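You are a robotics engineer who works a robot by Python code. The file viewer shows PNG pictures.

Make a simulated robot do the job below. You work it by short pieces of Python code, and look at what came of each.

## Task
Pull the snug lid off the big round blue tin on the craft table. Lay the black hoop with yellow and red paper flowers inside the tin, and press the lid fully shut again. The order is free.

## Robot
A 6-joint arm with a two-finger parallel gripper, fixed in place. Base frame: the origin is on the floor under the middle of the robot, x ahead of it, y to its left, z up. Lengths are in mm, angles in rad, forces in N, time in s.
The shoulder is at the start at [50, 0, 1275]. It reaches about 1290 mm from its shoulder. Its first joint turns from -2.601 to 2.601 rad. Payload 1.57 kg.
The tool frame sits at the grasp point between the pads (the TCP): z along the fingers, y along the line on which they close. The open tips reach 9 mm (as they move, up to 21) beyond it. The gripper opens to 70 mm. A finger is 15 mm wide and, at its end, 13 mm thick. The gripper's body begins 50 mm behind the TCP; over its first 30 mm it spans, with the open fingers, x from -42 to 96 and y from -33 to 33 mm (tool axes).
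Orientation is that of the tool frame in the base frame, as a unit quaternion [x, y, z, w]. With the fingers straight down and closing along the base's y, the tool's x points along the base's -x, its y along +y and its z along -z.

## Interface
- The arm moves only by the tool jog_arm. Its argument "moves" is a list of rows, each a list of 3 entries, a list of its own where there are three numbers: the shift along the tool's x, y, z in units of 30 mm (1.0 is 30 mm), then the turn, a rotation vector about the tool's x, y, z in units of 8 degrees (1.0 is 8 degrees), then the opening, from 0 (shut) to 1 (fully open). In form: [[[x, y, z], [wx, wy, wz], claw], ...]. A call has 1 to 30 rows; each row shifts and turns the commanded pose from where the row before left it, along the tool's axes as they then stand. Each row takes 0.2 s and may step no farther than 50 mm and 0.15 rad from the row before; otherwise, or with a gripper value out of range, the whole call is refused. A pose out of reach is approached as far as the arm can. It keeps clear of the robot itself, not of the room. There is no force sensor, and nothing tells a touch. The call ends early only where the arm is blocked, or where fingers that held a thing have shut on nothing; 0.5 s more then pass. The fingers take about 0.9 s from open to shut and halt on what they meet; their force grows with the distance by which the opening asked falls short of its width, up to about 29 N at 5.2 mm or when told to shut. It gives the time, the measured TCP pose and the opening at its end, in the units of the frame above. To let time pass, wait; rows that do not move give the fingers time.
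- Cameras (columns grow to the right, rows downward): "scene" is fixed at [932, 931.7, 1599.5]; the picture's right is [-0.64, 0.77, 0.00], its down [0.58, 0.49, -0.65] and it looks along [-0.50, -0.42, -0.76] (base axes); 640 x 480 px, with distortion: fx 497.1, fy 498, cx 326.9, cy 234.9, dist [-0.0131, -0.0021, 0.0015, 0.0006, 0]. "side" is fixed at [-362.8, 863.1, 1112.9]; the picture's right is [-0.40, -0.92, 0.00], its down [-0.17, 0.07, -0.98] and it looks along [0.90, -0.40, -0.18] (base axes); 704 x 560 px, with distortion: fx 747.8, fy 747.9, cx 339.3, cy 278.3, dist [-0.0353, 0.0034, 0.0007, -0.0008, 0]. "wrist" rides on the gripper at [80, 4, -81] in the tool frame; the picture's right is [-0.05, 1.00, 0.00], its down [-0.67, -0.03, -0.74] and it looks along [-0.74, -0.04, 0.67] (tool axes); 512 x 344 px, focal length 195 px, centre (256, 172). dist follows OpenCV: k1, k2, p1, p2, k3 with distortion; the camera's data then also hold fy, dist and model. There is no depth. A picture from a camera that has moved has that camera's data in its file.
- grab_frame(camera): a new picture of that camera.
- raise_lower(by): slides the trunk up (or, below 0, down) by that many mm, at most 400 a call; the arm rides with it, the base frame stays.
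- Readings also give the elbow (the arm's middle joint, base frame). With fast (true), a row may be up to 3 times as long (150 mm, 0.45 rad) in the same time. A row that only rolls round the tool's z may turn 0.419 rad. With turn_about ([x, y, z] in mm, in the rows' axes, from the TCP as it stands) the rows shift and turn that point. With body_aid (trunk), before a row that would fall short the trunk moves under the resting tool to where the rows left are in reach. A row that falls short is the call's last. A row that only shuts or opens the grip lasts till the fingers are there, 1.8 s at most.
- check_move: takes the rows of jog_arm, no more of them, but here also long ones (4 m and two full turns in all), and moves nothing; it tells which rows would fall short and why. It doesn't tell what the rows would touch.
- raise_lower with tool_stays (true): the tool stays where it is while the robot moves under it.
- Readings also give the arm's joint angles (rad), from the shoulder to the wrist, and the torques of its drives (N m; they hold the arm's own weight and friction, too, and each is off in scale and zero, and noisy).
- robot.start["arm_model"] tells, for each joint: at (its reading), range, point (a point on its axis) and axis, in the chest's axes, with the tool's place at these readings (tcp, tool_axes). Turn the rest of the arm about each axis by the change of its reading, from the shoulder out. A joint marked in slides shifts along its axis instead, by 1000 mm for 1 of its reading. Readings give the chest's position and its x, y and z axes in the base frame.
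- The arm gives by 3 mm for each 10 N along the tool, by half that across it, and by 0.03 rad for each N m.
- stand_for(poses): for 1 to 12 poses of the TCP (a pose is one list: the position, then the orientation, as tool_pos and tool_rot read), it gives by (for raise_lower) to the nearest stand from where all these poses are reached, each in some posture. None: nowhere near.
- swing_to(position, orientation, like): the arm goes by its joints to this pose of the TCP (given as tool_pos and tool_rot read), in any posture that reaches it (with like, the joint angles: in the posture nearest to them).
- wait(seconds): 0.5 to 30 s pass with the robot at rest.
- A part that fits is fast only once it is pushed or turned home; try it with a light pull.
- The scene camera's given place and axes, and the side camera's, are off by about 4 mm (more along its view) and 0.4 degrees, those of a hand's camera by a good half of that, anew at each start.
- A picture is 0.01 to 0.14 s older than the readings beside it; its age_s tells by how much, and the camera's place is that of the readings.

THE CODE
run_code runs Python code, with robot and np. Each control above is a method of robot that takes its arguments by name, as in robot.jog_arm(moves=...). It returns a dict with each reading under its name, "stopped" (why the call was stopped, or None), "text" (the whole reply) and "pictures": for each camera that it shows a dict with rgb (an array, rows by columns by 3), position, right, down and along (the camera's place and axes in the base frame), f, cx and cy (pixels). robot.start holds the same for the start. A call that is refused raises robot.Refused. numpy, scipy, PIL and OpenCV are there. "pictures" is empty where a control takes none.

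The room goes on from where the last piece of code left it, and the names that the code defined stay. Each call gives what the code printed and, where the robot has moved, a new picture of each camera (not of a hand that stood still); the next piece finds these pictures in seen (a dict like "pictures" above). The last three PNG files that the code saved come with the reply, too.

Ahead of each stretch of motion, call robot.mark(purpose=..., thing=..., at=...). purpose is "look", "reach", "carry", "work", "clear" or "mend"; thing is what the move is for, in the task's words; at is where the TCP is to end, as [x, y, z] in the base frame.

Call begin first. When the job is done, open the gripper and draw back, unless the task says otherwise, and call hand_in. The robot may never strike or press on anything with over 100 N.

Request:
begin()

```text
The code runs in /workdir/runs/start0.
time_s: 0.0
tool_pos: [43.5, 546.3, 1089.1]
tool_rot: [0.0, 1.0, 0.001, 0.001]
gripper_width: 69.5
joint angles: [-1.585, 0.0, 0.033, 0.033, 0.0, -1.571, 1.585]
joint torques: [0.12, 0.02, -0.22, 0.03, 0.02, 0.01, 0.0]
elbow: [43.6, 447.2, 1275.5]
trunk travel left (down, up): [-770.0, 200.0]
chest position: [0.3, -0.5, 1274.5]
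chest axes: [[1.0, 0.0004, 0.0001], [-0.0004, 1.0, -0.0001], [-0.0001, 0.0001, 1.0]]
at 0 s; pictures: scene, wrist, side
```

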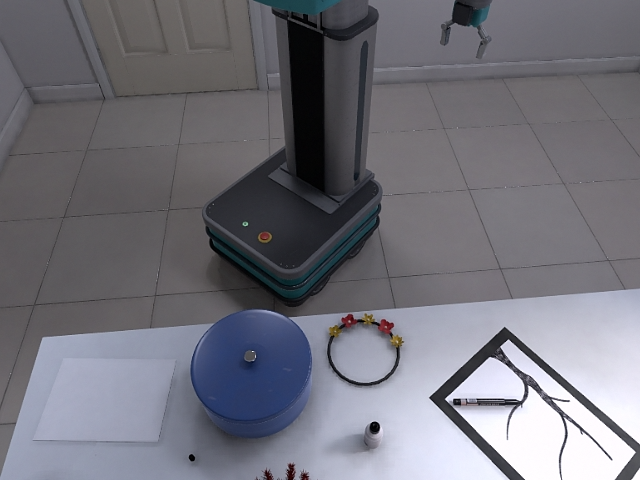

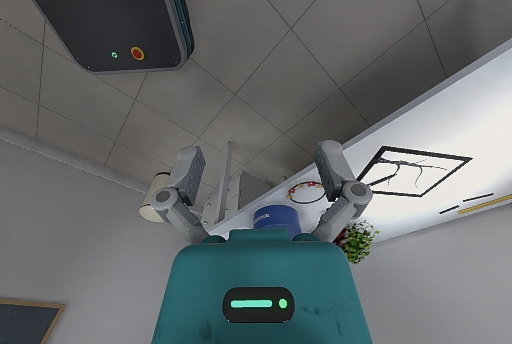

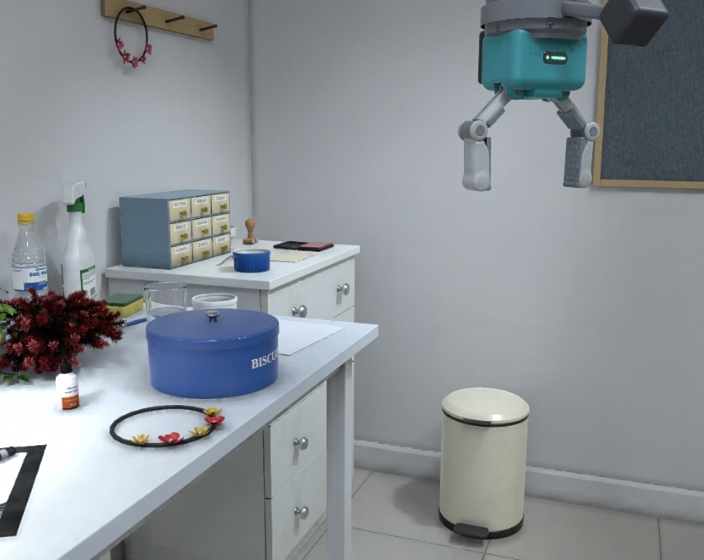

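```python
import numpy as np, cv2
from PIL import Image
s=robot.start
for k,v in s.items():
    if k!='pictures': print(k, v)
for c,p in s['pictures'].items():
    print(c,{k:v for k,v in p.items() if k!='rgb'})
def crop(p,box,sc,name):
    im=Image.fromarray(p['rgb']).crop(box)
    im=im.resize((int(im.width*sc),int(im.height*sc)),Image.BICUBIC); im.save(name)
P=s['pictures']
crop(P['scene'],(170,290,430,480),4,'a.png')
crop(P['side'],(90,280,310,460),5,'b.png')
```

```text
stopped None
text time_s: 0.0
tool_pos: [43.5, 546.3, 1089.1]
tool_rot: [0.0, 1.0, 0.001, 0.001]
gripper_width: 69.5
joint angles: [-1.585, 0.0, 0.033, 0.033, 0.0, -1.571, 1.585]
joint torques: [0.12, 0.02, -0.22, 0.03, 0.02, 0.01, 0.0]
elbow: [43.6, 447.2, 1275.5]
trunk travel left (down, up): [-770.0, 200.0]
chest position: [0.3, -0.5, 1274.5]
chest axes: [[1.0, 0.0004, 0.0001], [-0.0004, 1.0, -0.0001], [-0.0001, 0.0001, 1.0]]
time_s 0.0
tool_pos [43.5, 546.3, 1089.1]
tool_rot [0.0, 1.0, 0.001, 0.001]
gripper_width 69.5
joint angles [-1.585, 0.0, 0.033, 0.033, 0.0, -1.571, 1.585]
joint torques [0.12, 0.02, -0.22, 0.03, 0.02, 0.01, 0.0]
elbow [43.6, 447.2, 1275.5]
trunk travel left (down, up) [-770.0, 200.0]
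chest position [0.3, -0.5, 1274.5]
chest axes [[1.0, 0.0004, 0.0001], [-0.0004, 1.0, -0.0001], [-0.0001, 0.0001, 1.0]]
arm_model {'at': [-1.58493, 0.0, 0.03334, 0.03334, 0.0, -1.5708, 1.58441], 'range': [[-2.56563, 2.56563], [0.0, 0.0], [0.0, 0.31416], [0.0, 0.31416], [-2.86234, 2.86234], [-2.00713, 2.00713], [-3.00197, 3.00197]], 'point': [[50.1, -0.1, -109.9], [50.1, -0.1, 0.1], [44.6, 393.3, 0.2], [43.8, 446.7, 0.2], [43.8, 446.7, 0.2], [42.4, 546.7, 0.2], [42.4, 546.7, -64.8]], 'axis': [[-0.0001, 0.0001, -1.0], [0.0, 0.0, 0.0], [-0.0141, 0.9999, 0.0001], [-0.0141, 0.9999, 0.0001], [-0.0141, 0.9999, 0.0001], [0.9999, 0.0141, -0.0001], [-0.0001, 0.0, -1.0]], 'slides': [False, False, True, True, False, False, False], 'tcp': [42.4, 546.7, -185.9], 'tool_axes': [[-1.0, -0.0005, 0.0001], [-0.0005, 1.0, 0.0], [-0.0001, 0.0, -1.0]]}
scene {'position': array([ 932. ,  931.7, 1599.5]), 'right': array([-0.643 ,  0.7659,  0.    ]), 'down': array([ 0.5834,  0.4898, -0.6478]), 'along': array([-0.4961, -0.4165, -0.7618]), 'f': 497.1, 'cx': 326.9, 'cy': 234.9, 'fy': 498.0, 'dist': array([-0.0131, -0.0021,  0.0015,  0.0006,  0.    ]), 'model': 'radial', 'age_s': 0.064}
wrist {'position': array([ -37.2,  551.1, 1169.3]), 'right': array([5.350e-02, 9.985e-01, 5.000e-04]), 'down': array([ 0.6667, -0.0361,  0.7444]), 'along': array([ 0.7434, -0.0394, -0.6678]), 'f': 195.4, 'cx': 256.0, 'cy': 172.0, 'age_s': 0.036}
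side {'position': array([-362.8,  863.1, 1112.9]), 'right': array([-0.4028, -0.9153,  0.    ]), 'down': array([-0.1694,  0.0745, -0.9827]), 'along': array([ 0.8995, -0.3958, -0.185 ]), 'f': 747.8, 'cx': 339.3, 'cy': 278.3, 'fy': 747.9, 'dist': array([-0.0353,  0.0034,  0.0007, -0.0008,  0.    ]), 'model': 'radial', 'age_s': 0.072}
at 0 s; pictures: a.png, b.png
```

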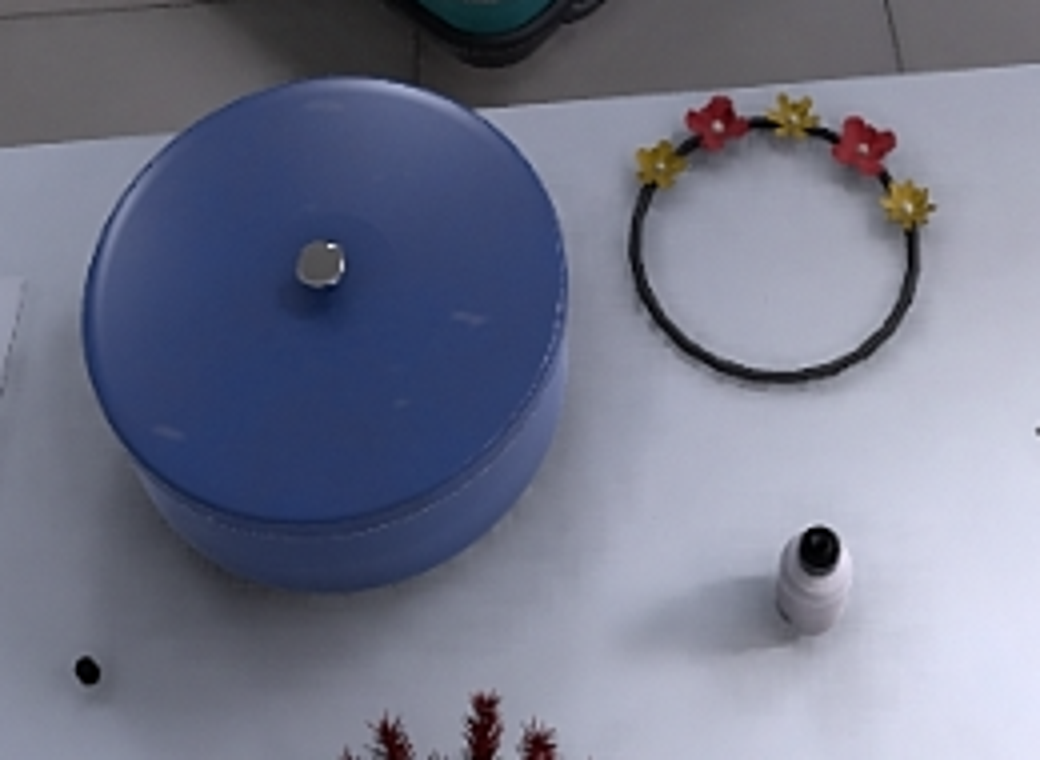

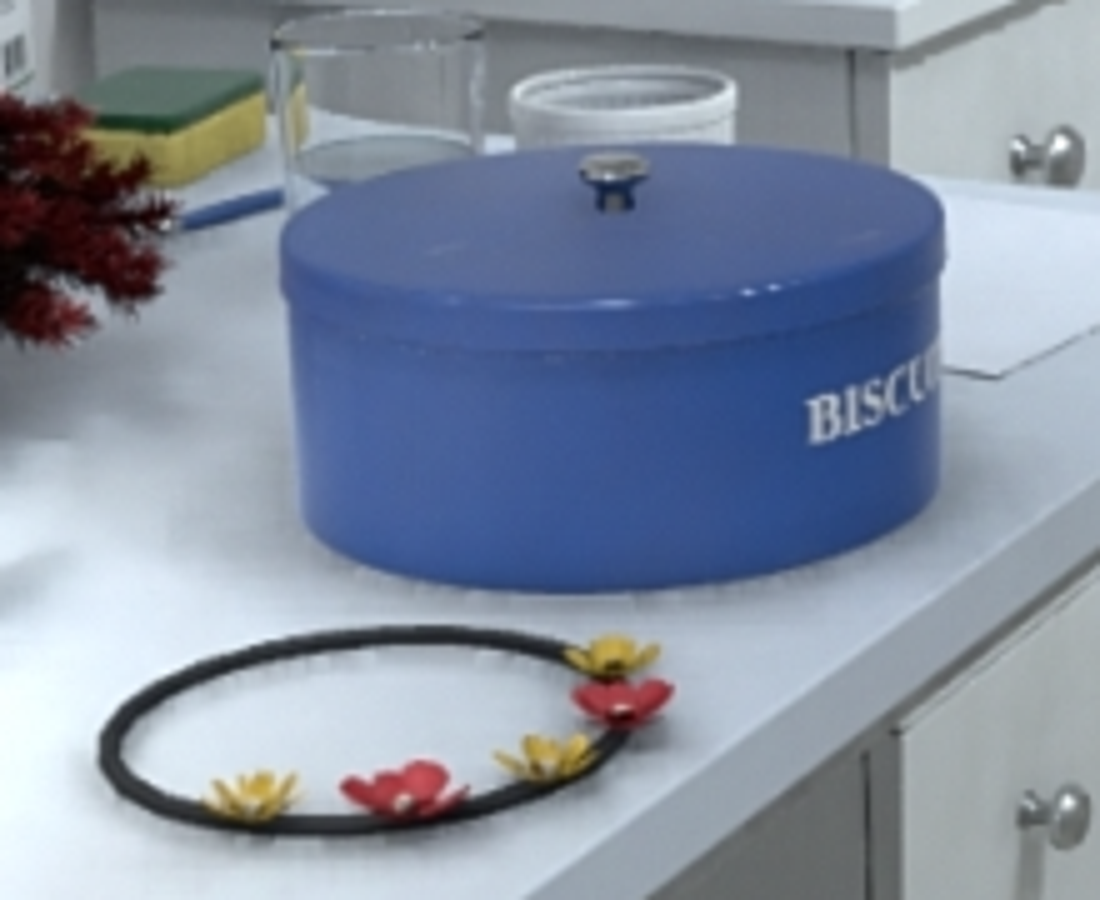

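```python
from scipy.spatial.transform import Rotation as Rot
from scipy.optimize import least_squares
def K(p): return np.array([[p['f'],0,p['cx']],[0,p.get('fy',p['f']),p['cy']],[0,0,1.]])
def Rc(p): return np.array([p['right'],p['down'],p['along']],float)
def ray(p,uv):
    d=np.array(p.get('dist',np.zeros(5)),float)
    n=cv2.undistortPoints(np.array(uv,float).reshape(1,1,2),K(p),d).ravel()
    v=Rc(p).T@np.array([n[0],n[1],1]); return np.array(p['position'],float),v/np.linalg.norm(v)
def proj(p,X):
    X=np.atleast_2d(np.array(X,float)); c=(X-p['position'])@Rc(p).T
    uv,_=cv2.projectPoints(c,np.zeros(3),np.zeros(3),K(p),np.array(p.get('dist',np.zeros(5)),float))
    return uv.reshape(-1,2)
def onz(p,uv,z):
    o,v=ray(p,uv); return o+v*(z-o[2])/v[2]
def tri(*obs):
    A=np.zeros((3,3));b=np.zeros(3)
    for p,uv in obs:
        o,v=ray(p,uv);M=np.eye(3)-np.outer(v,v);A+=M;b+=M@o
    X=np.linalg.solve(A,b)
    return X,[np.round(proj(p,X)[0]-uv,1) for p,uv in obs]
A=lambda x,y:np.array([170+(x+.5)/4-.5,290+(y+.5)/4-.5])
B=lambda x,y:np.array([90+(x+.5)/5-.5,280+(y+.5)/5-.5])
sc,sd=P['scene'],P['side']
print('knob',tri((sc,A(321,264)),(sd,B(614,162))))
for a,b in [((660,166),(613,660)),((717,126),(622,708)),((793,118),(546,765)),((863,149),(403,802)),((908,205),(253,802))]:
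    print('fl',tri((sc,A(*a)),(sd,B(*b))))
print('corner',tri((sc,(43,337)),(sd,(378,325))))
print('glue',tri((sc,A(819,543)),(sd,(65,364))))
print('paper',tri((sc,(62,358)),(sd,(344,327))),tri((sc,(176,359)),(sd,(289,355))))
crop(sc,(0,240,640,480),2.5,'a.png')
crop(sd,(0,240,400,560),3.5,'b.png')
crop(P['wrist'],(200,130,512,300),4,'c.png')
print(robot.check_move(moves=[[[0,0,5],[0,0,0],1]]))
```

```text
knob (array([725.10404269, 594.0587403 , 853.35611774]), [array([0.2, 0.3]), array([ 0.3, -0.2])])
fl (array([559.41985158, 639.06701095, 758.87842746]), [array([0.4, 0.5]), array([ 0.8, -0.4])])
fl (array([524.78715905, 645.9285135 , 758.88579342]), [array([0.3, 0.3]), array([ 0.5, -0.3])])
fl (array([497.34081028, 671.62669961, 758.20764115]), [array([0.4, 0.5]), array([ 0.8, -0.5])])
fl (array([489.22768066, 707.89043643, 757.88116063]), [array([0.6, 0.6]), array([ 1.2, -0.6])])
fl (array([500.41110593, 741.573116  , 759.03117007]), [array([0.5, 0.5]), array([ 1. , -0.5])])
corner (array([925.4620806 , 212.21752214, 747.32457937]), [array([-0. ,  0.1]), array([ 0. , -0.1])])
glue (array([671.73592574, 811.47712313, 813.30073563]), [array([0.6, 0.6]), array([ 0.9, -0.3])])
paper (array([925.72453901, 284.93339036, 751.51841887]), [array([0.3, 0.7]), array([ 0.5, -0.5])]) (array([789.76834747, 448.24853874, 751.05181011]), [array([0.3, 0.5]), array([ 0.4, -0.4])])
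{'stopped': None, 'text': "would fall short: row 1 (row 1: the arm can't take that pose from this posture; short by 150.0 mm and 0.0 rad; the last pose is in reach with the trunk moved by -150.0 mm; with body_aid the robot looks for a place from which the rows are in reach)", 'would fall short': "row 1 (row 1: the arm can't take that pose from this posture; short by 150.0 mm and 0.0 rad; the last pose is in reach with the trunk moved by -150.0 mm; with body_aid the robot looks for a place from which the rows are in reach)", 'pictures': {}}
at 0 s; pictures: scene, wrist, side, a.png, b.png, c.png
```

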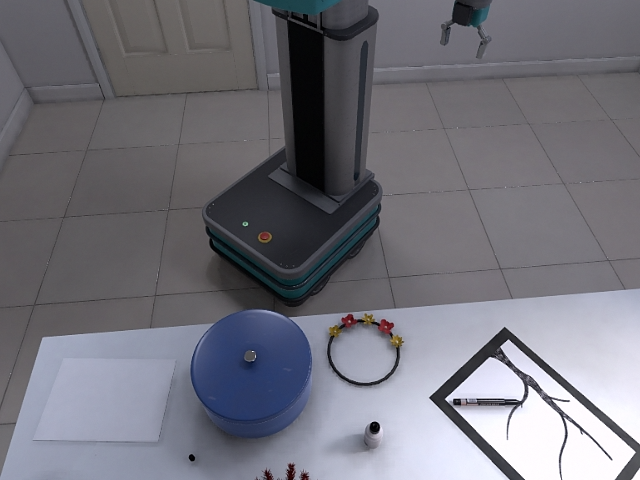

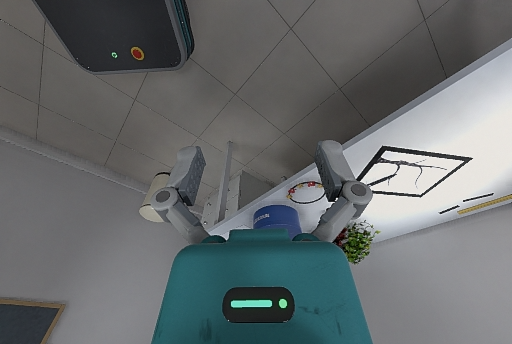

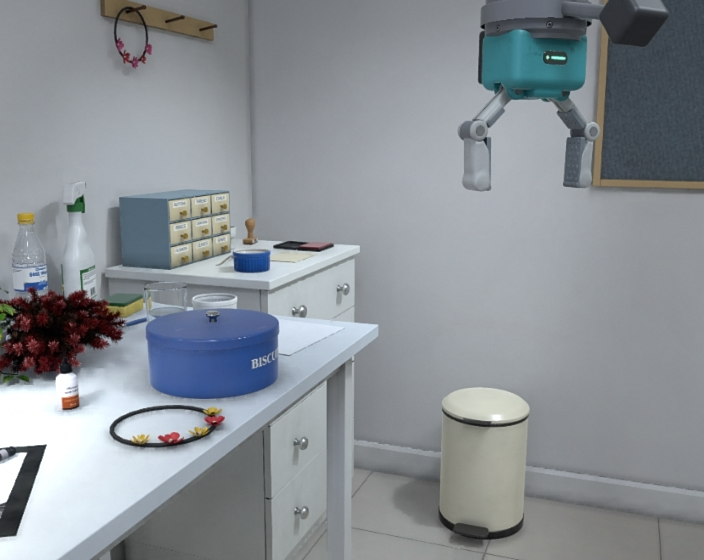

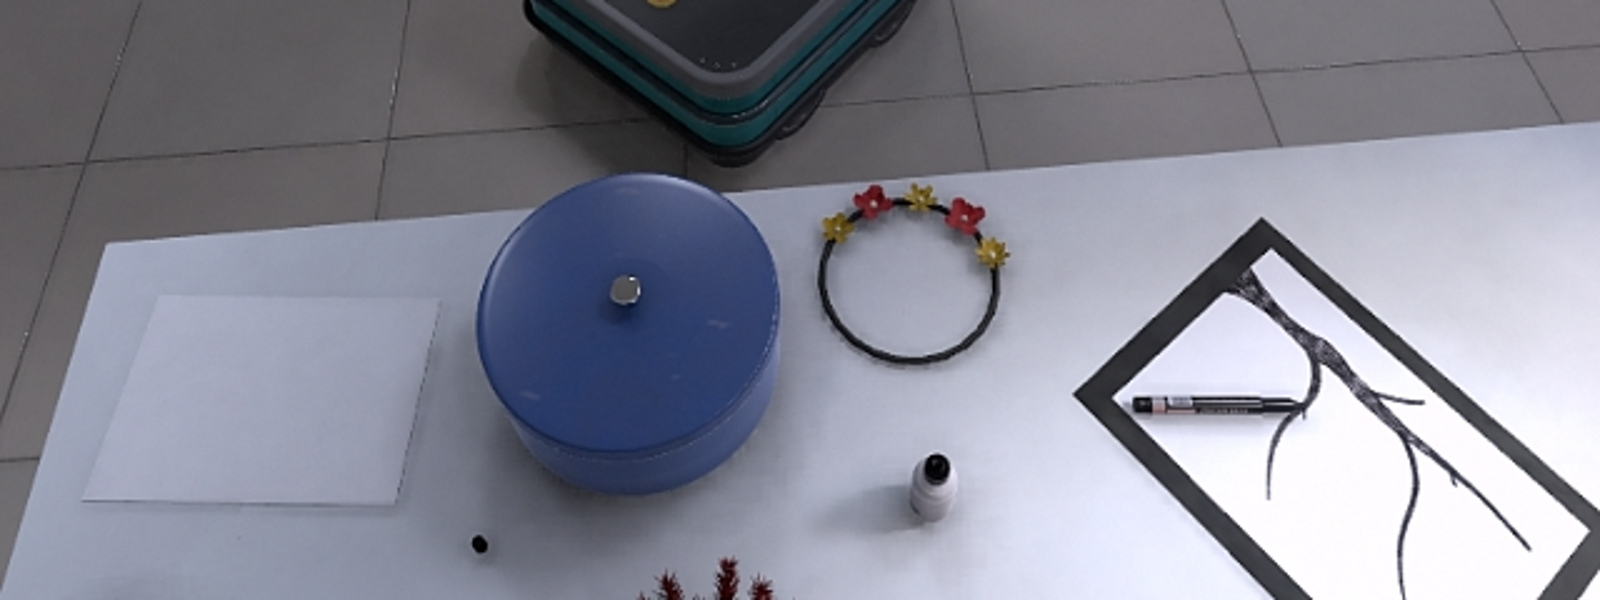

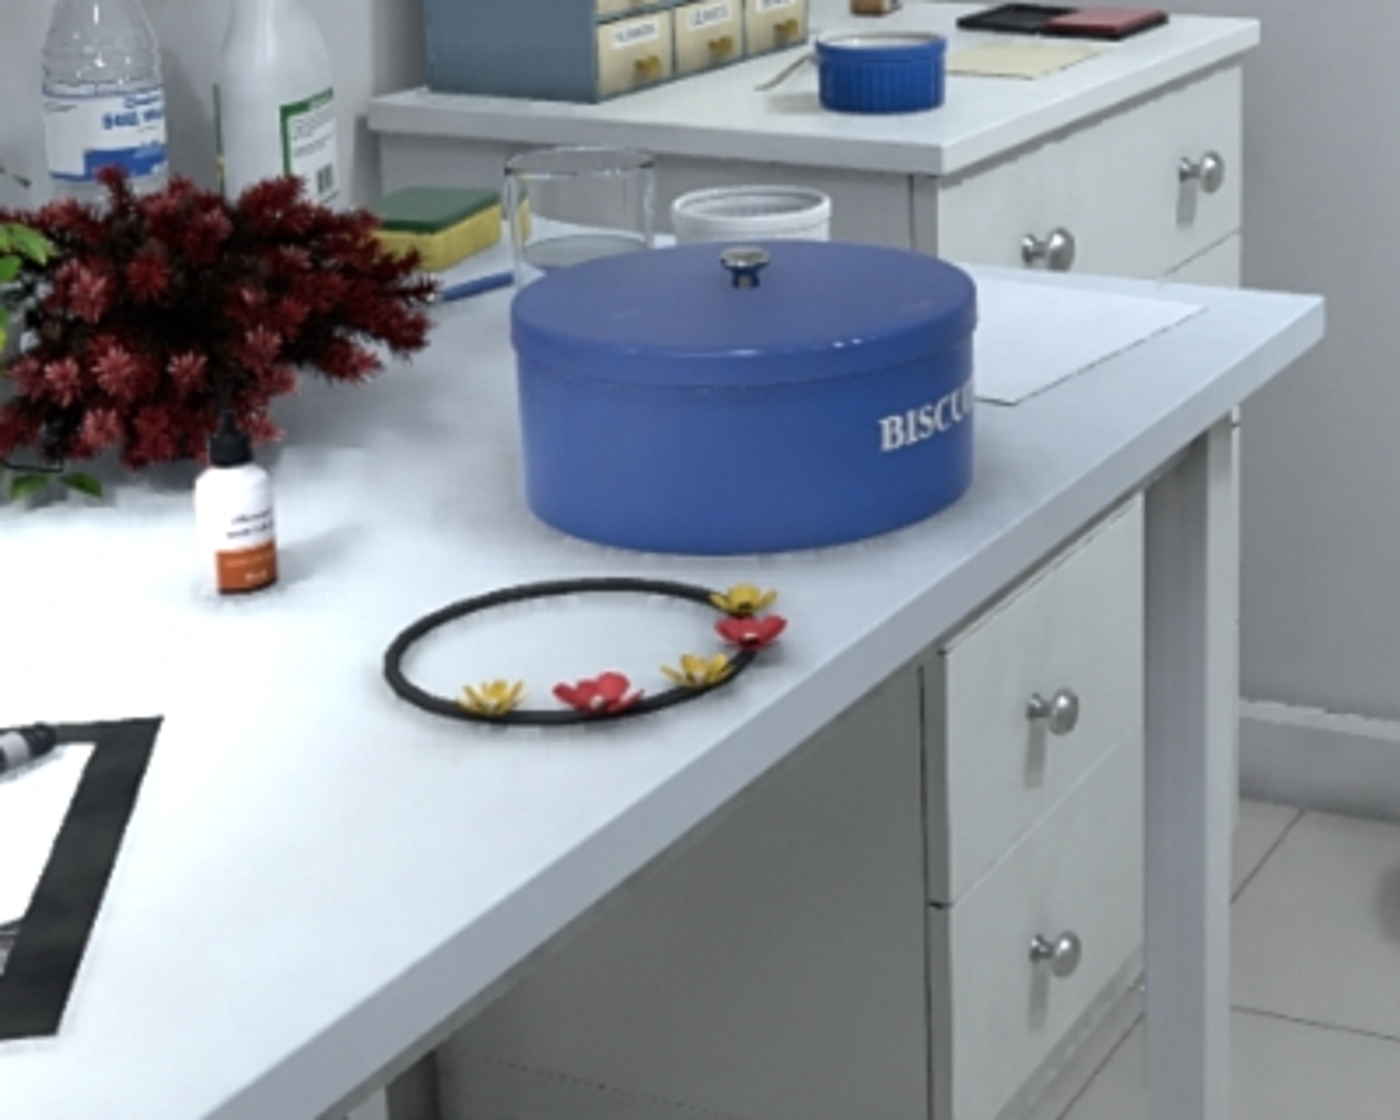

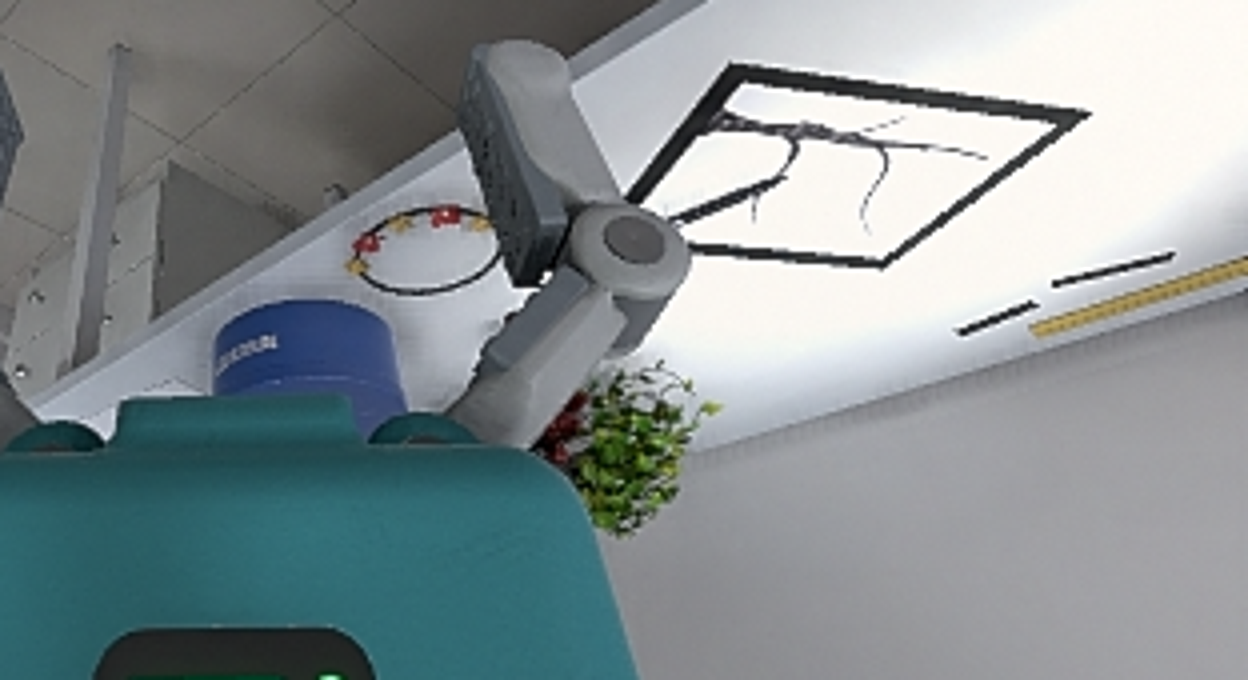

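```python
def topmap(p,z,x0,x1,y0,y1,s,name,grid=50):
    xs=np.arange(x0,x1,1/s); ys=np.arange(y1,y0,-1/s)
    X,Y=np.meshgrid(xs,ys)
    uv=proj(p,np.c_[X.ravel(),Y.ravel(),np.full(X.size,z)]).astype(np.float32)
    im=cv2.remap(p['rgb'],uv[:,0].reshape(X.shape),uv[:,1].reshape(X.shape),cv2.INTER_CUBIC)
    im=np.ascontiguousarray(im)
    for x in range(int(np.ceil(x0/grid)*grid),int(x1),grid):
        cv2.putText(im,str(x),(int((x-x0)*s)-12,12),0,0.4,(255,255,0),1)
        for y in range(int(np.ceil(y0/grid)*grid),int(y1),grid):
            cv2.drawMarker(im,(int((x-x0)*s),int((y1-y)*s)),(0,255,0),cv2.MARKER_CROSS,5)
    for y in range(int(np.ceil(y0/grid)*grid),int(y1),grid): cv2.putText(im,str(y),(0,int((y1-y)*s)+4),0,0.4,(255,255,0),1)
    Image.fromarray(im).save(name)
topmap(sc,750,250,1150,150,1150,1.0,'a.png')
def fitc(pts):
    pts=np.array(pts)[:,:2]
    r=least_squares(lambda q:np.linalg.norm(pts-q[:2],axis=1)-q[2],[*pts.mean(0),70]); return np.round(r.x,1),np.round(r.fun,1)
hp=[(636,250),(655,310),(700,356),(780,377),(850,358),(897,315),(913,260),(760,122),(825,134),(645,200)]
print('hoop',fitc([onz(sc,A(*q),753) for q in hp]))
hp2=[(110,755),(150,698),(250,660),(410,635),(540,645),(610,745),(500,797),(330,824),(190,812),(130,787)]
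print('hoop',fitc([onz(sd,B(*q),753) for q in hp2]))
lt=[(86,300),(120,200),(200,115),(340,77),(450,103),(530,175),(565,260),(545,355),(470,455),(390,505),(300,521),(200,497),(125,430)]
for z in (832,836,840): print(z,fitc([onz(sc,A(*q),z) for q in lt]))
def circ(c,r,z,n=120):
    t=np.linspace(0,2*np.pi,n); return np.c_[c[0]+r*np.cos(t),c[1]+r*np.sin(t),np.full(n,z)]
def over(p,box,s,name,sets):
    im=Image.fromarray(p['rgb']).crop(box); im=np.array(im.resize((int(im.width*s),int(im.height*s)),Image.BICUBIC))
    for X,col in sets:
        for u in proj(p,X):
            cv2.circle(im,(int(round((u[0]-box[0]+.5)*s-.5)),int(round((u[1]-box[1]+.5)*s-.5))),1,col,-1)
    Image.fromarray(im).save(name)
c=(725,594)
sets=[(circ(c,98,836),(255,0,0)),(circ(c,98,822),(0,255,0)),(circ(c,96,750),(255,255,0)),(circ(c,10,851,20),(255,0,0))]
over(sc,(170,290,430,480),4,'b.png',sets);over(sd,(130,290,300,410),7,'c.png',sets)
```

```text
hoop (array([554. , 702.6,  64.7]), array([-0.3,  0. ,  0.8,  0.1, -0.6,  0.1, -0.1,  0.5, -0.1, -0.5]))
hoop (array([553.7, 704.5,  64.3]), array([ 0.4,  0.2, -1.9,  0.1,  1.1,  0.4, -1.2, -0.4,  0.5,  0.8]))
832 (array([723.4, 590.3,  99.1]), array([-0.4, -0. ,  2.3, -0.1, -1.3, -1.2,  1.7, -0.4, -0.7,  1. ,  1. ,
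        0. , -1.9]))
836 (array([724.5, 592. ,  98.6]), array([-0.4, -0. ,  2.2, -0.1, -1.2, -1.2,  1.7, -0.4, -0.7,  1. ,  1. ,
        0. , -1.8]))
840 (array([725.6, 593.8,  98.1]), array([-0.4, -0. ,  2.2, -0.1, -1.2, -1.2,  1.7, -0.4, -0.7,  1. ,  1. ,
        0. , -1.8]))
at 0 s; pictures: a.png, b.png, c.png
```

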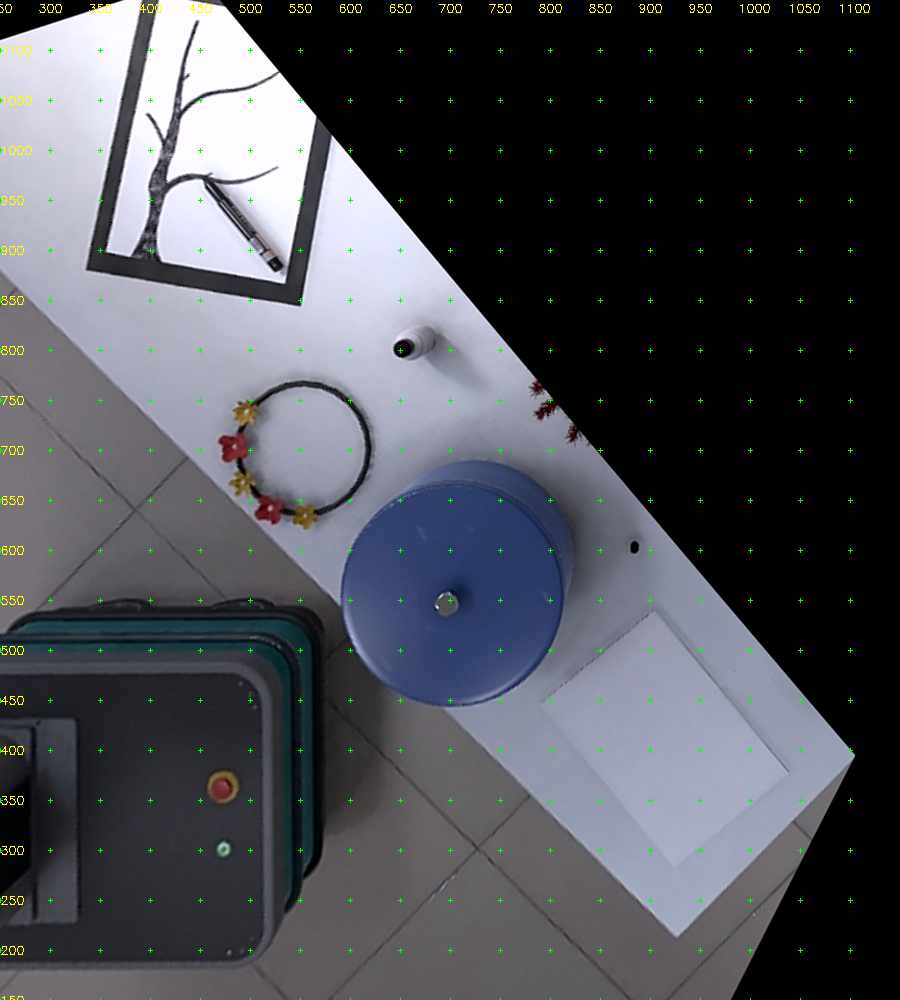

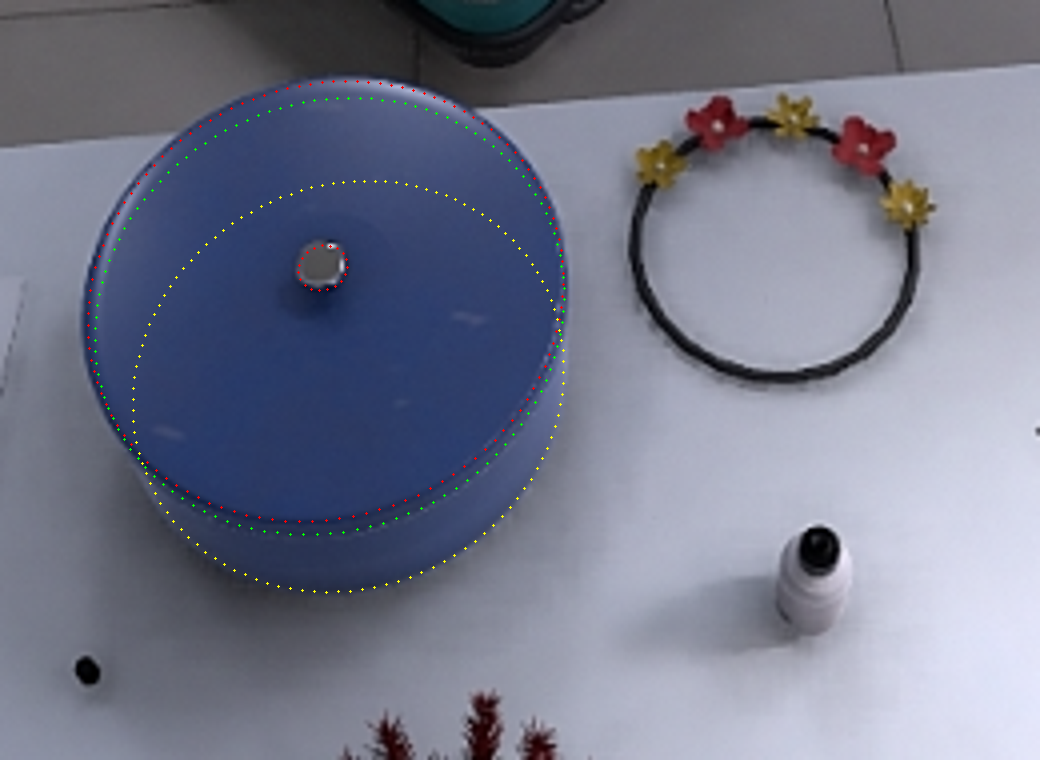

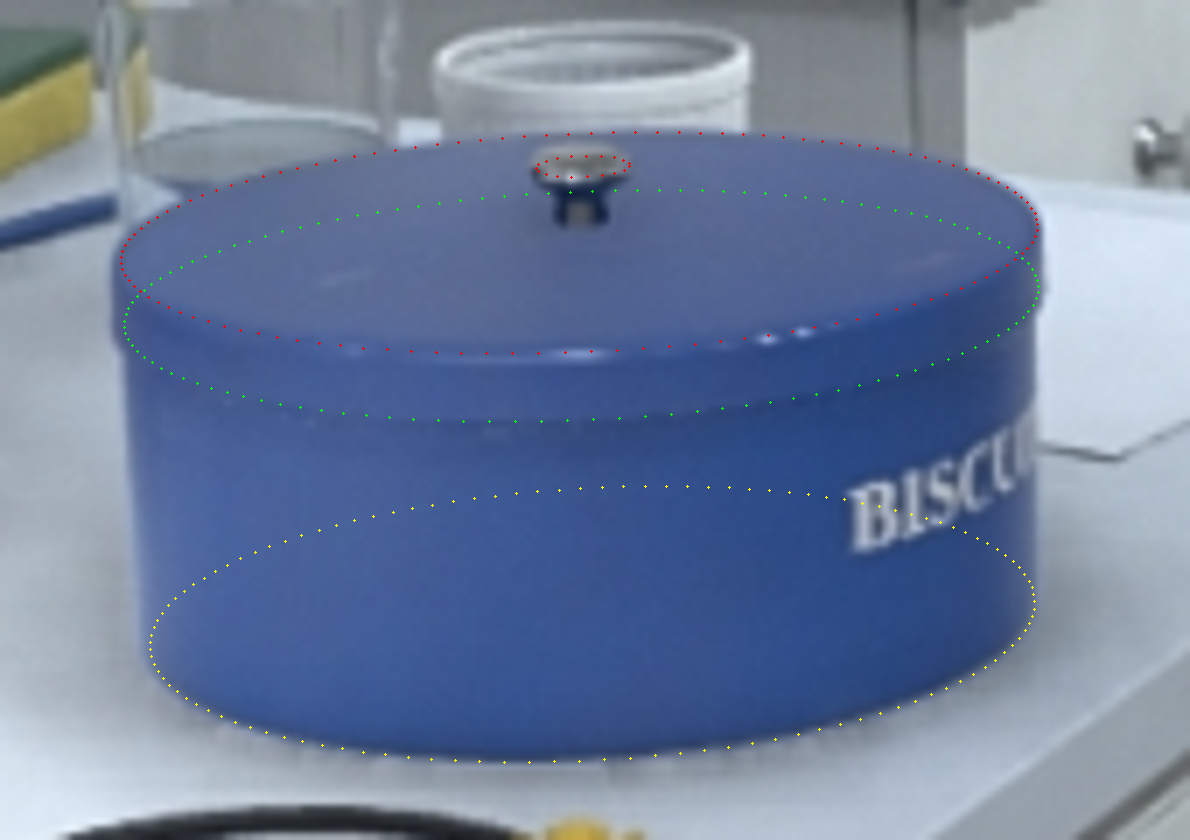

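```python
for dz in (0.1,0.3,0.6,1,1.5,-0.5):
    print(dz,robot.check_move(moves=[[[0,0,dz],[0,0,0],1]])['text'])
def Rdown(yaw):  # yaw = azimuth of the tool's x axis
    x=np.array([np.cos(yaw),np.sin(yaw),0]);z=np.array([0,0,-1.]);return Rot.from_matrix(np.c_[x,np.cross(z,x),z])
for yaw in (180,221,135):
    q=list(Rdown(np.radians(yaw)).as_quat())
    for pos in ([725,594,860],[905,405,775],[600,749,772]):
        print(yaw,pos,robot.stand_for(poses=[pos+q])['text'])
help(robot.jog_arm); print([a for a in dir(robot) if not a.startswith('_')])
crop(sd,(440,0,680,210),5,'a.png')
T0=np.array(s['tool_pos']);R0=Rot.from_quat(s['tool_rot'])
pts=np.array([[x,y,z] for x in(-7.5,7.5) for y in(-47.75,-34.75,34.75,47.75) for z in (9,0)])
over(sd,(440,80,620,210),6,'a.png',[(T0+R0.apply(pts),(255,0,0))])
over(sc,(420,0,520,80),10,'b.png',[(T0+R0.apply(pts),(255,0,0))])
over(P['wrist'],(130,110,390,260),4,'c.png',[(T0+R0.apply(pts),(255,0,0))])
```

```text
0.1 every row is in reach
0.3 would fall short: row 1 (row 1: the arm can't take that pose from this posture; short by 9.0 mm and 0.0 rad; no clear posture reaches the last pose from here; with body_aid the robot looks for a place from which the rows are in reach)
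0.6 would fall short: row 1 (row 1: the arm can't take that pose from this posture; short by 18.0 mm and 0.0 rad; no clear posture reaches the last pose from here; with body_aid the robot looks for a place from which the rows are in reach)
1 would fall short: row 1 (row 1: the arm can't take that pose from this posture; short by 30.0 mm and 0.0 rad; no clear posture reaches the last pose from here; with body_aid the robot looks for a place from which the rows are in reach)
1.5 would fall short: row 1 (row 1: the arm can't take that pose from this posture; short by 45.0 mm and 0.0 rad; no clear posture reaches the last pose from here; with body_aid the robot looks for a place from which the rows are in reach)
-0.5 would fall short: row 1 (row 1: the arm can't take that pose from this posture; short by 15.0 mm and 0.0 rad; no clear posture reaches the last pose from here; with body_aid the robot looks for a place from which the rows are in reach)
180 [725, 594, 860] by: None
180 [905, 405, 775] by: None
180 [600, 749, 772] by: None
221 [725, 594, 860] by: None
221 [905, 405, 775] by: None
221 [600, 749, 772] by: None
135 [725, 594, 860] by: None
135 [905, 405, 775] by: None
135 [600, 749, 772] by: None
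Help on function call in module __main__:

call(**given)

['Refused', 'start']
at 0 s; pictures: scene, wrist, side, a.png, b.png, c.png
```

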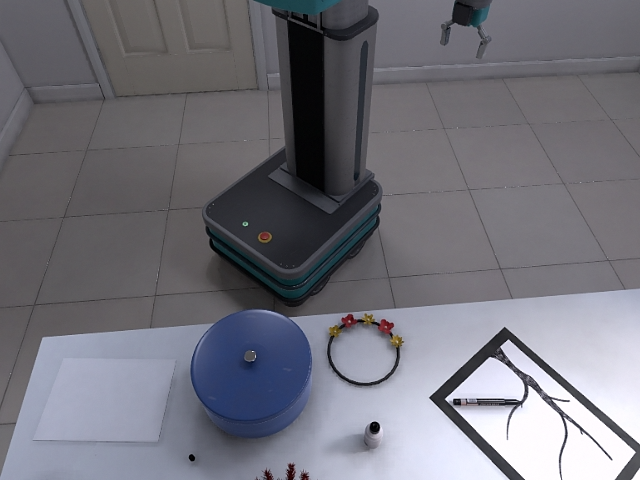

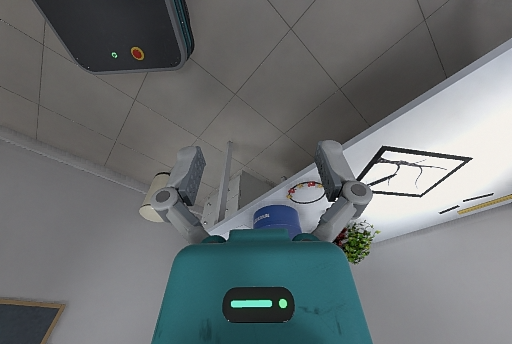

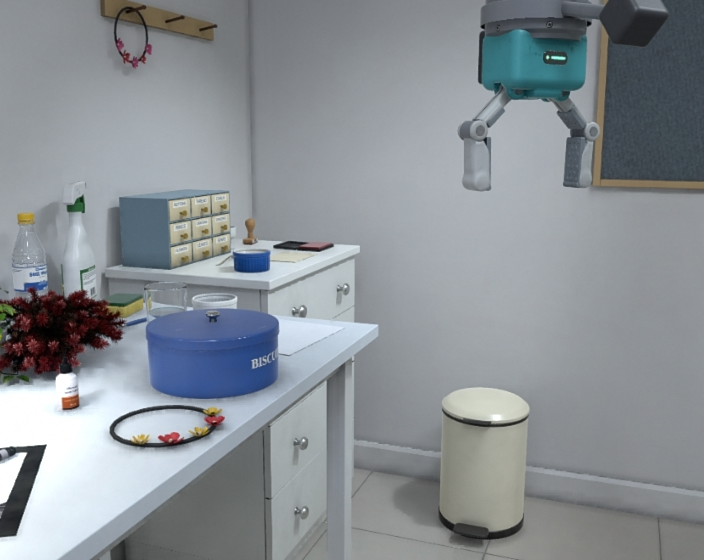

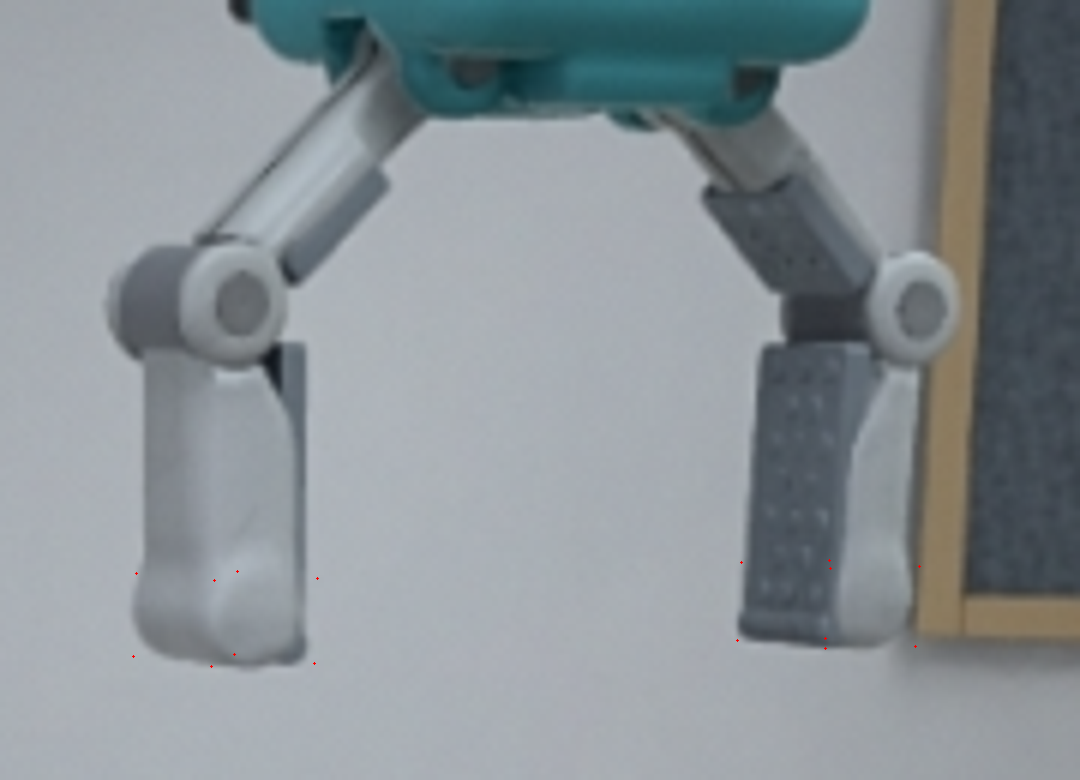

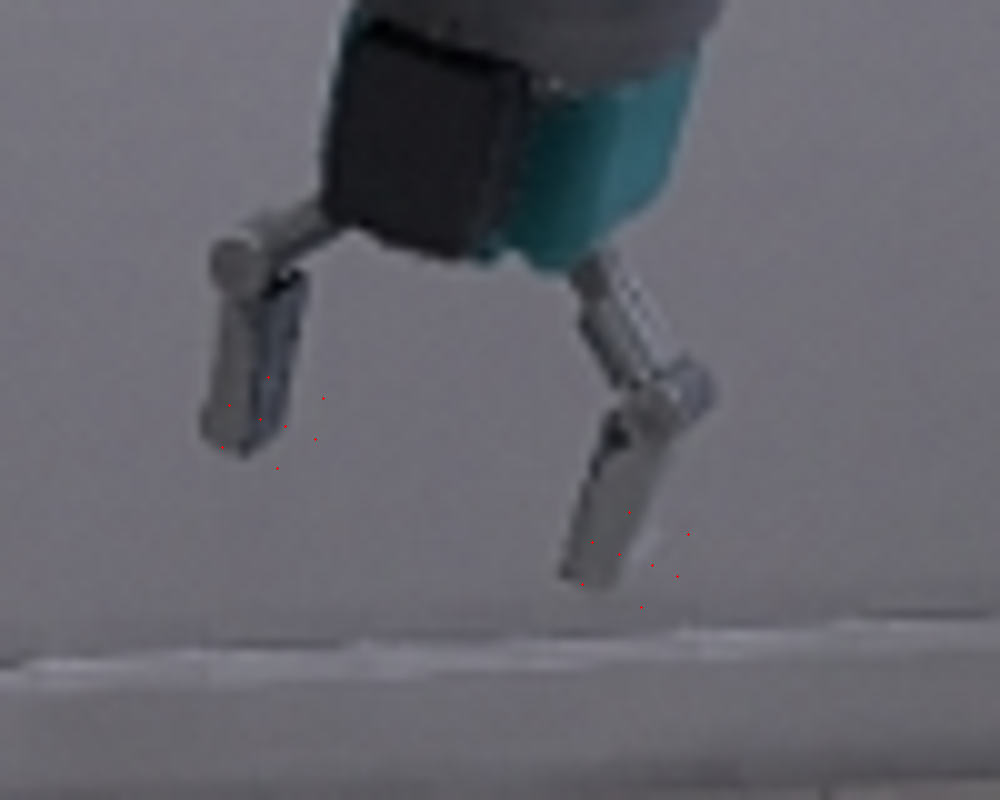

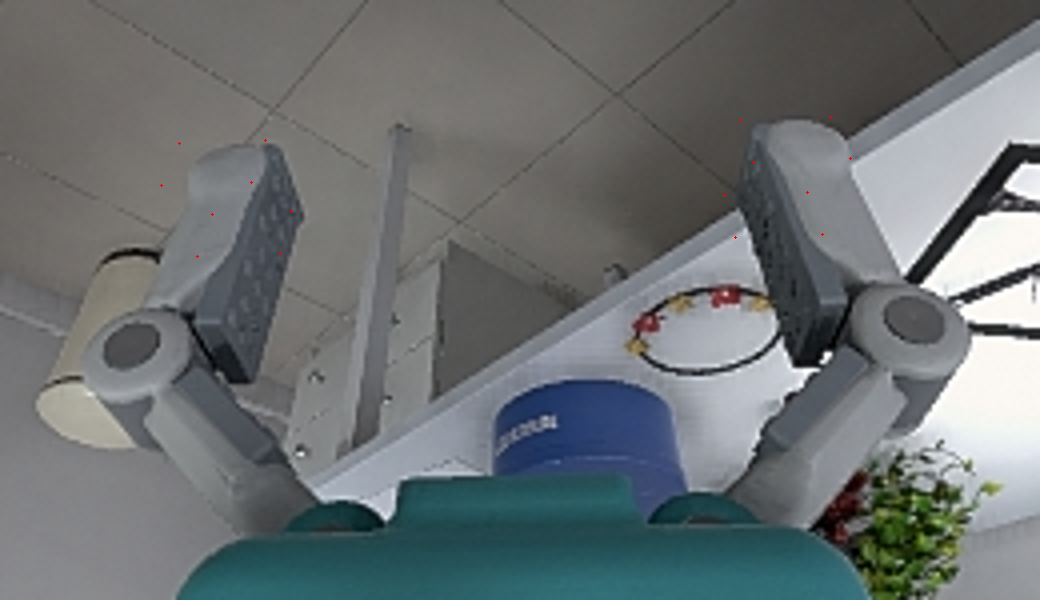

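```python
def C(o,s): return lambda x,y:np.array([o[0]+(x+.5)/s-.5,o[1]+(y+.5)/s-.5])
views={0:dict(T=T0,R=R0,pics=P)}
def corr(view,cam,d):
    p=dict(view['pics'][cam]); M=Rc(p)
    U,_,Vt=np.linalg.svd(M); M=U@Vt
    p['position']=np.array(p['position'],float)+M.T@d[:3]
    M2=Rot.from_rotvec(d[3:]*np.pi/180).as_matrix()@M
    p['right'],p['down'],p['along']=M2
    return p
obs=[] # (view,cam,name,uv)
W=C((200,130),4);S2=C((0,240),2.5);D2=C((0,240),3.5)
obs+=[(0,'scene','knob',A(321,263)),(0,'side','knob',B(614,161))]
for i,(a,b,w) in enumerate([((660,166),(613,660),(356,266)),((717,126),(622,708),(368,241)),((793,118),(546,765),(401,222)),((863,149),(403,802),(446,214)),((908,205),(253,802),(481,221))]):
    obs+=[(0,'scene',f'f{i}',A(*a)),(0,'side',f'f{i}',B(*b)),(0,'wrist',f'f{i}',W(*w))]
obs+=[(0,'scene','corner',S2(106,243)),(0,'side','corner',D2(1324,297)),
(0,'scene','p1',S2(441,298)),(0,'side','p1',D2(1013,404)),(0,'scene','p2',S2(158,295)),(0,'side','p2',D2(1206,306)),
(0,'scene','fr1',S2(1262,216)),(0,'wrist','fr1',W(729,62)),(0,'side','fr1',D2(56,1036)),
(0,'scene','fr2',S2(1073,394)),(0,'side','fr2',D2(164,716))]
G1=C((440,80),6);G2=C((420,0),10);G3=C((130,110),4)
# knuckles: (view,cam,sx,sy,uv,key)
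kobs=[(0,'side',1,1,G1(242,303),'o'),(0,'side',1,-1,G1(923,308),'o'),(0,'wrist',1,-1,G3(131,347),'o'),(0,'wrist',1,1,G3(914,320),'o'),(0,'scene',-1,-1,G2(236,268),'o'),(0,'scene',-1,1,G2(647,415),'o')]
tobs=[(0,'side',[7.5,34.75,9],G1(306,664),2),(0,'side',[-7.5,-34.75,9],G1(738,638),2),(0,'side',[7.5,-34.75,9],G1(826,646),2),(0,'wrist',[7.5,-34.75,9],G3(278,141),1.5),(0,'wrist',[7.5,34.75,9],G3(755,122),1.5)]
cams=['scene','side','wrist']
def bundle(verbose=True):
    names=sorted({o[2] for o in obs}); keys=sorted({o[5] for o in kobs})
    X0=[tri(*[(views[v]['pics'][c],uv) for v,c,n,uv in obs if n==nm])[0] for nm in names]
    vs=sorted(views)
    x0=np.r_[np.zeros(18),np.ravel(X0),np.tile([9,43,-28.],len(keys)),np.zeros(6*len(vs))]
    def unpack(x):
        D=dict(zip(cams,x[:18].reshape(3,6)));n=18+3*len(names)
        X=dict(zip(names,x[18:n].reshape(-1,3)));Kk=dict(zip(keys,x[n:n+3*len(keys)].reshape(-1,3)))
        E=dict(zip(vs,x[n+3*len(keys):].reshape(-1,6)))
        return D,X,Kk,E
    def res(x):
        D,X,Kk,E=unpack(x);r=[]
        cp={(v,c):corr(views[v],c,D[c]+(E[v] if c=='wrist' else 0)) for v in views for c in cams}
        for v,c,n,uv in obs: r+=list((proj(cp[v,c],X[n])[0]-uv)/0.6)
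        for v,c,sx,sy,uv,k in kobs: r+=list((proj(cp[v,c],views[v]['T']+views[v]['R'].apply(Kk[k]*[sx,sy,1]))[0]-uv)/0.7)
        for v,c,q,uv,sg in tobs: r+=list((proj(cp[v,c],views[v]['T']+views[v]['R'].apply(q))[0]-uv)/sg)
        for c in cams: r+=list(D[c]/(np.array([3,3,5,.3,.3,.3])*(0.6 if c=='wrist' else 1)))
        for v in vs: r+=list(E[v]/np.array([.3,.3,.3,.1,.1,.1]))
        zs=[X[n][2] for n in names if n in('corner','p1','p2','p3','p4','fr1','fr2')]
        r+=list((np.array(zs)-np.mean(zs))/0.5)
        return np.array(r)
    o=least_squares(res,x0,loss='soft_l1'); D,X,Kk,E=unpack(o.x)
    sg=np.sqrt(np.diag(np.linalg.inv(o.jac.T@o.jac))); _,SX,_,_=unpack(sg)
    if verbose:
        for c in cams: print(c,np.round(D[c],2))
        for n in names: print(n,np.round(X[n],1),np.round(SX[n],1))
        print(Kk); print('res',np.round(o.fun[:2*(len(obs)+len(kobs)+len(tobs))],1))
    return D,X
D,X=bundle()
```

```text
scene [ 0.61  0.65  2.63 -0.04 -0.18 -0.23]
side [-0.04  0.51  0.47 -0.03 -0.04 -0.01]
wrist [-2.3   0.06 -1.91  0.03 -0.14 -0.05]
corner [920.9 214.3 751.4] [4.6 3.7 2.2]
f0 [557.3 639.8 759.4] [2.8 1.9 2.1]
f1 [522.5 646.7 759.4] [2.7 1.8 2.1]
f2 [495.5 672.5 758.7] [2.6 1.8 2.1]
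f3 [487.5 708.9 758.3] [2.6 1.8 2.1]
f4 [498.9 742.1 759.3] [2.6 1.9 2.1]
fr1 [335.4 882.9 751.6] [2.2 2.  2.1]
fr2 [549.4 845.7 751.6] [2.8 2.3 2.1]
knob [722.1 594.5 854.2] [3.2 2.1 2. ]
p1 [785.9 449.1 751.7] [3.7 2.6 2.2]
p2 [919.7 286.2 751.8] [4.6 3.5 2.2]
{'o': array([  8.16720672,  45.48270464, -28.34374246])}
res [-0.1 -0.1 -0.2  0.1 -0.1  0.1  0.1 -0.1  0.5 -0.3 -0.3 -0.4 -0.3  0.3
 -0.   0.5 -0.1 -0.1 -0.1 -0.  -0.  -0.2  0.3  0.2  0.1 -0.1 -0.3 -0.
 -0.   0.1  0.2  0.1  0.7  0.3  0.  -0.5 -0.4 -1.3  0.2  0.4  0.3  0.1
  0.2  1.   0.8  0.4 -0.1 -0.   0.1 -0.1 -0.1 -0.  -0.4 -0.3 -0.3  0.
  0.3 -0.3 -0.4  0.5 -0.3 -0.4  0.1  0.4  0.2 -0.1  0.5  0.2  0.5 -0.3
 -0.3 -0.  -0.2 -0.   0.6 -0.  -1.  -0.1]
at 0 s; pictures: none, as the robot has not moved
```

```python
cur=dict(xy=np.array([43.0,546.5]),yaw=180.0,g=1.0)
last=s
def show(r):
    global last; last=r
    R=Rot.from_quat(r['tool_rot']).as_matrix()
    print('t',r['time_s'],'pos',r['tool_pos'],'yaw',round(np.degrees(np.arctan2(R[1,0],R[0,0])),2),'zaxis',np.round(R[:,2],3),'w',r['gripper_width'],'chest',r['chest position'],'stop',r['stopped'],'\n   q',r['joint angles'],'tq',r['joint torques'])
def rows_to(xy,yaw=None,g=None,n=None,via=None,vmax=42):
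    yaw=cur['yaw'] if yaw is None else yaw; g=cur['g'] if g is None else g
    xy=np.array(xy,float); L=np.linalg.norm(xy-cur['xy'])
    if n is None: n=int(max(1,np.ceil(1.5*L/vmax),np.ceil(1.5*abs(yaw-cur['yaw'])/8)))
    rows=[];p=cur['xy'].copy();a=cur['yaw']
    for i in range(1,n+1):
        u=i/n;u=u*u*(3-2*u)
        q=cur['xy']+(xy-cur['xy'])*u if via is None else (1-u)**2*cur['xy']+2*u*(1-u)*np.array(via)+u*u*xy
        b=cur['yaw']+(yaw-cur['yaw'])*u
        d=Rdown(np.radians(a)).inv().apply([*(q-p),0])/30
        rows.append([[float(d[0]),float(d[1]),0.0],[0.0,0.0,float(-(b-a)/8)],float(cur['g']+(g-cur['g'])*u)])
        p,a=q,b
    return rows,dict(xy=xy,yaw=yaw,g=g)
def go(*a,**k):
    rows,new=rows_to(*a,**k)
    r=robot.jog_arm(moves=rows); cur.update(new); show(r); return r
def lift(by):
    r=robot.raise_lower(by=float(by)); show(r); return r
def snap():
    pics={}
    for c in cams:
        r=robot.grab_frame(camera=c); pics[c]=r['pictures'][c]
    i=max(views)+1
    views[i]=dict(T=np.array(last['tool_pos']),R=Rot.from_quat(last['tool_rot']),pics=pics,w=last['gripper_width']); print('view',i); return i
rows,_=rows_to([722,594.5],120,0.65)
ck=robot.check_move(moves=rows); print(len(rows),ck['text'])
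if 'every row' in ck['text']:
    robot.mark(purpose='reach',thing='lid of the blue tin',at=[722,594.5,862])
    go([722,594.5],120,0.65); snap()
    lift(895-last['tool_pos'][2]); snap()
```

```text
25 every row is in reach
t 5.3 pos [721.0, 595.8, 1089.4] yaw 120.16 zaxis [ 0.001 -0.003 -1.   ] w 45.0 chest [0.6, -0.5, 1274.5] stop None 
   q [-0.726, 0.0, 0.209, 0.209, -0.002, -1.573, 1.77] tq [-0.15, 0.05, -0.59, -0.39, 0.0, -0.02, 0.02]
view 1
t 8.0 pos [720.9, 594.8, 894.2] yaw 120.16 zaxis [ 0.001 -0.003 -1.   ] w 45.0 chest [0.5, 1.0, 1081.3] stop None 
   q [-0.726, 0.0, 0.209, 0.209, -0.002, -1.573, 1.77] tq [-0.06, 0.05, 0.0, 0.21, 0.01, 0.0, 0.0]
view 2
at 8 s; pictures: scene, wrist, side
```

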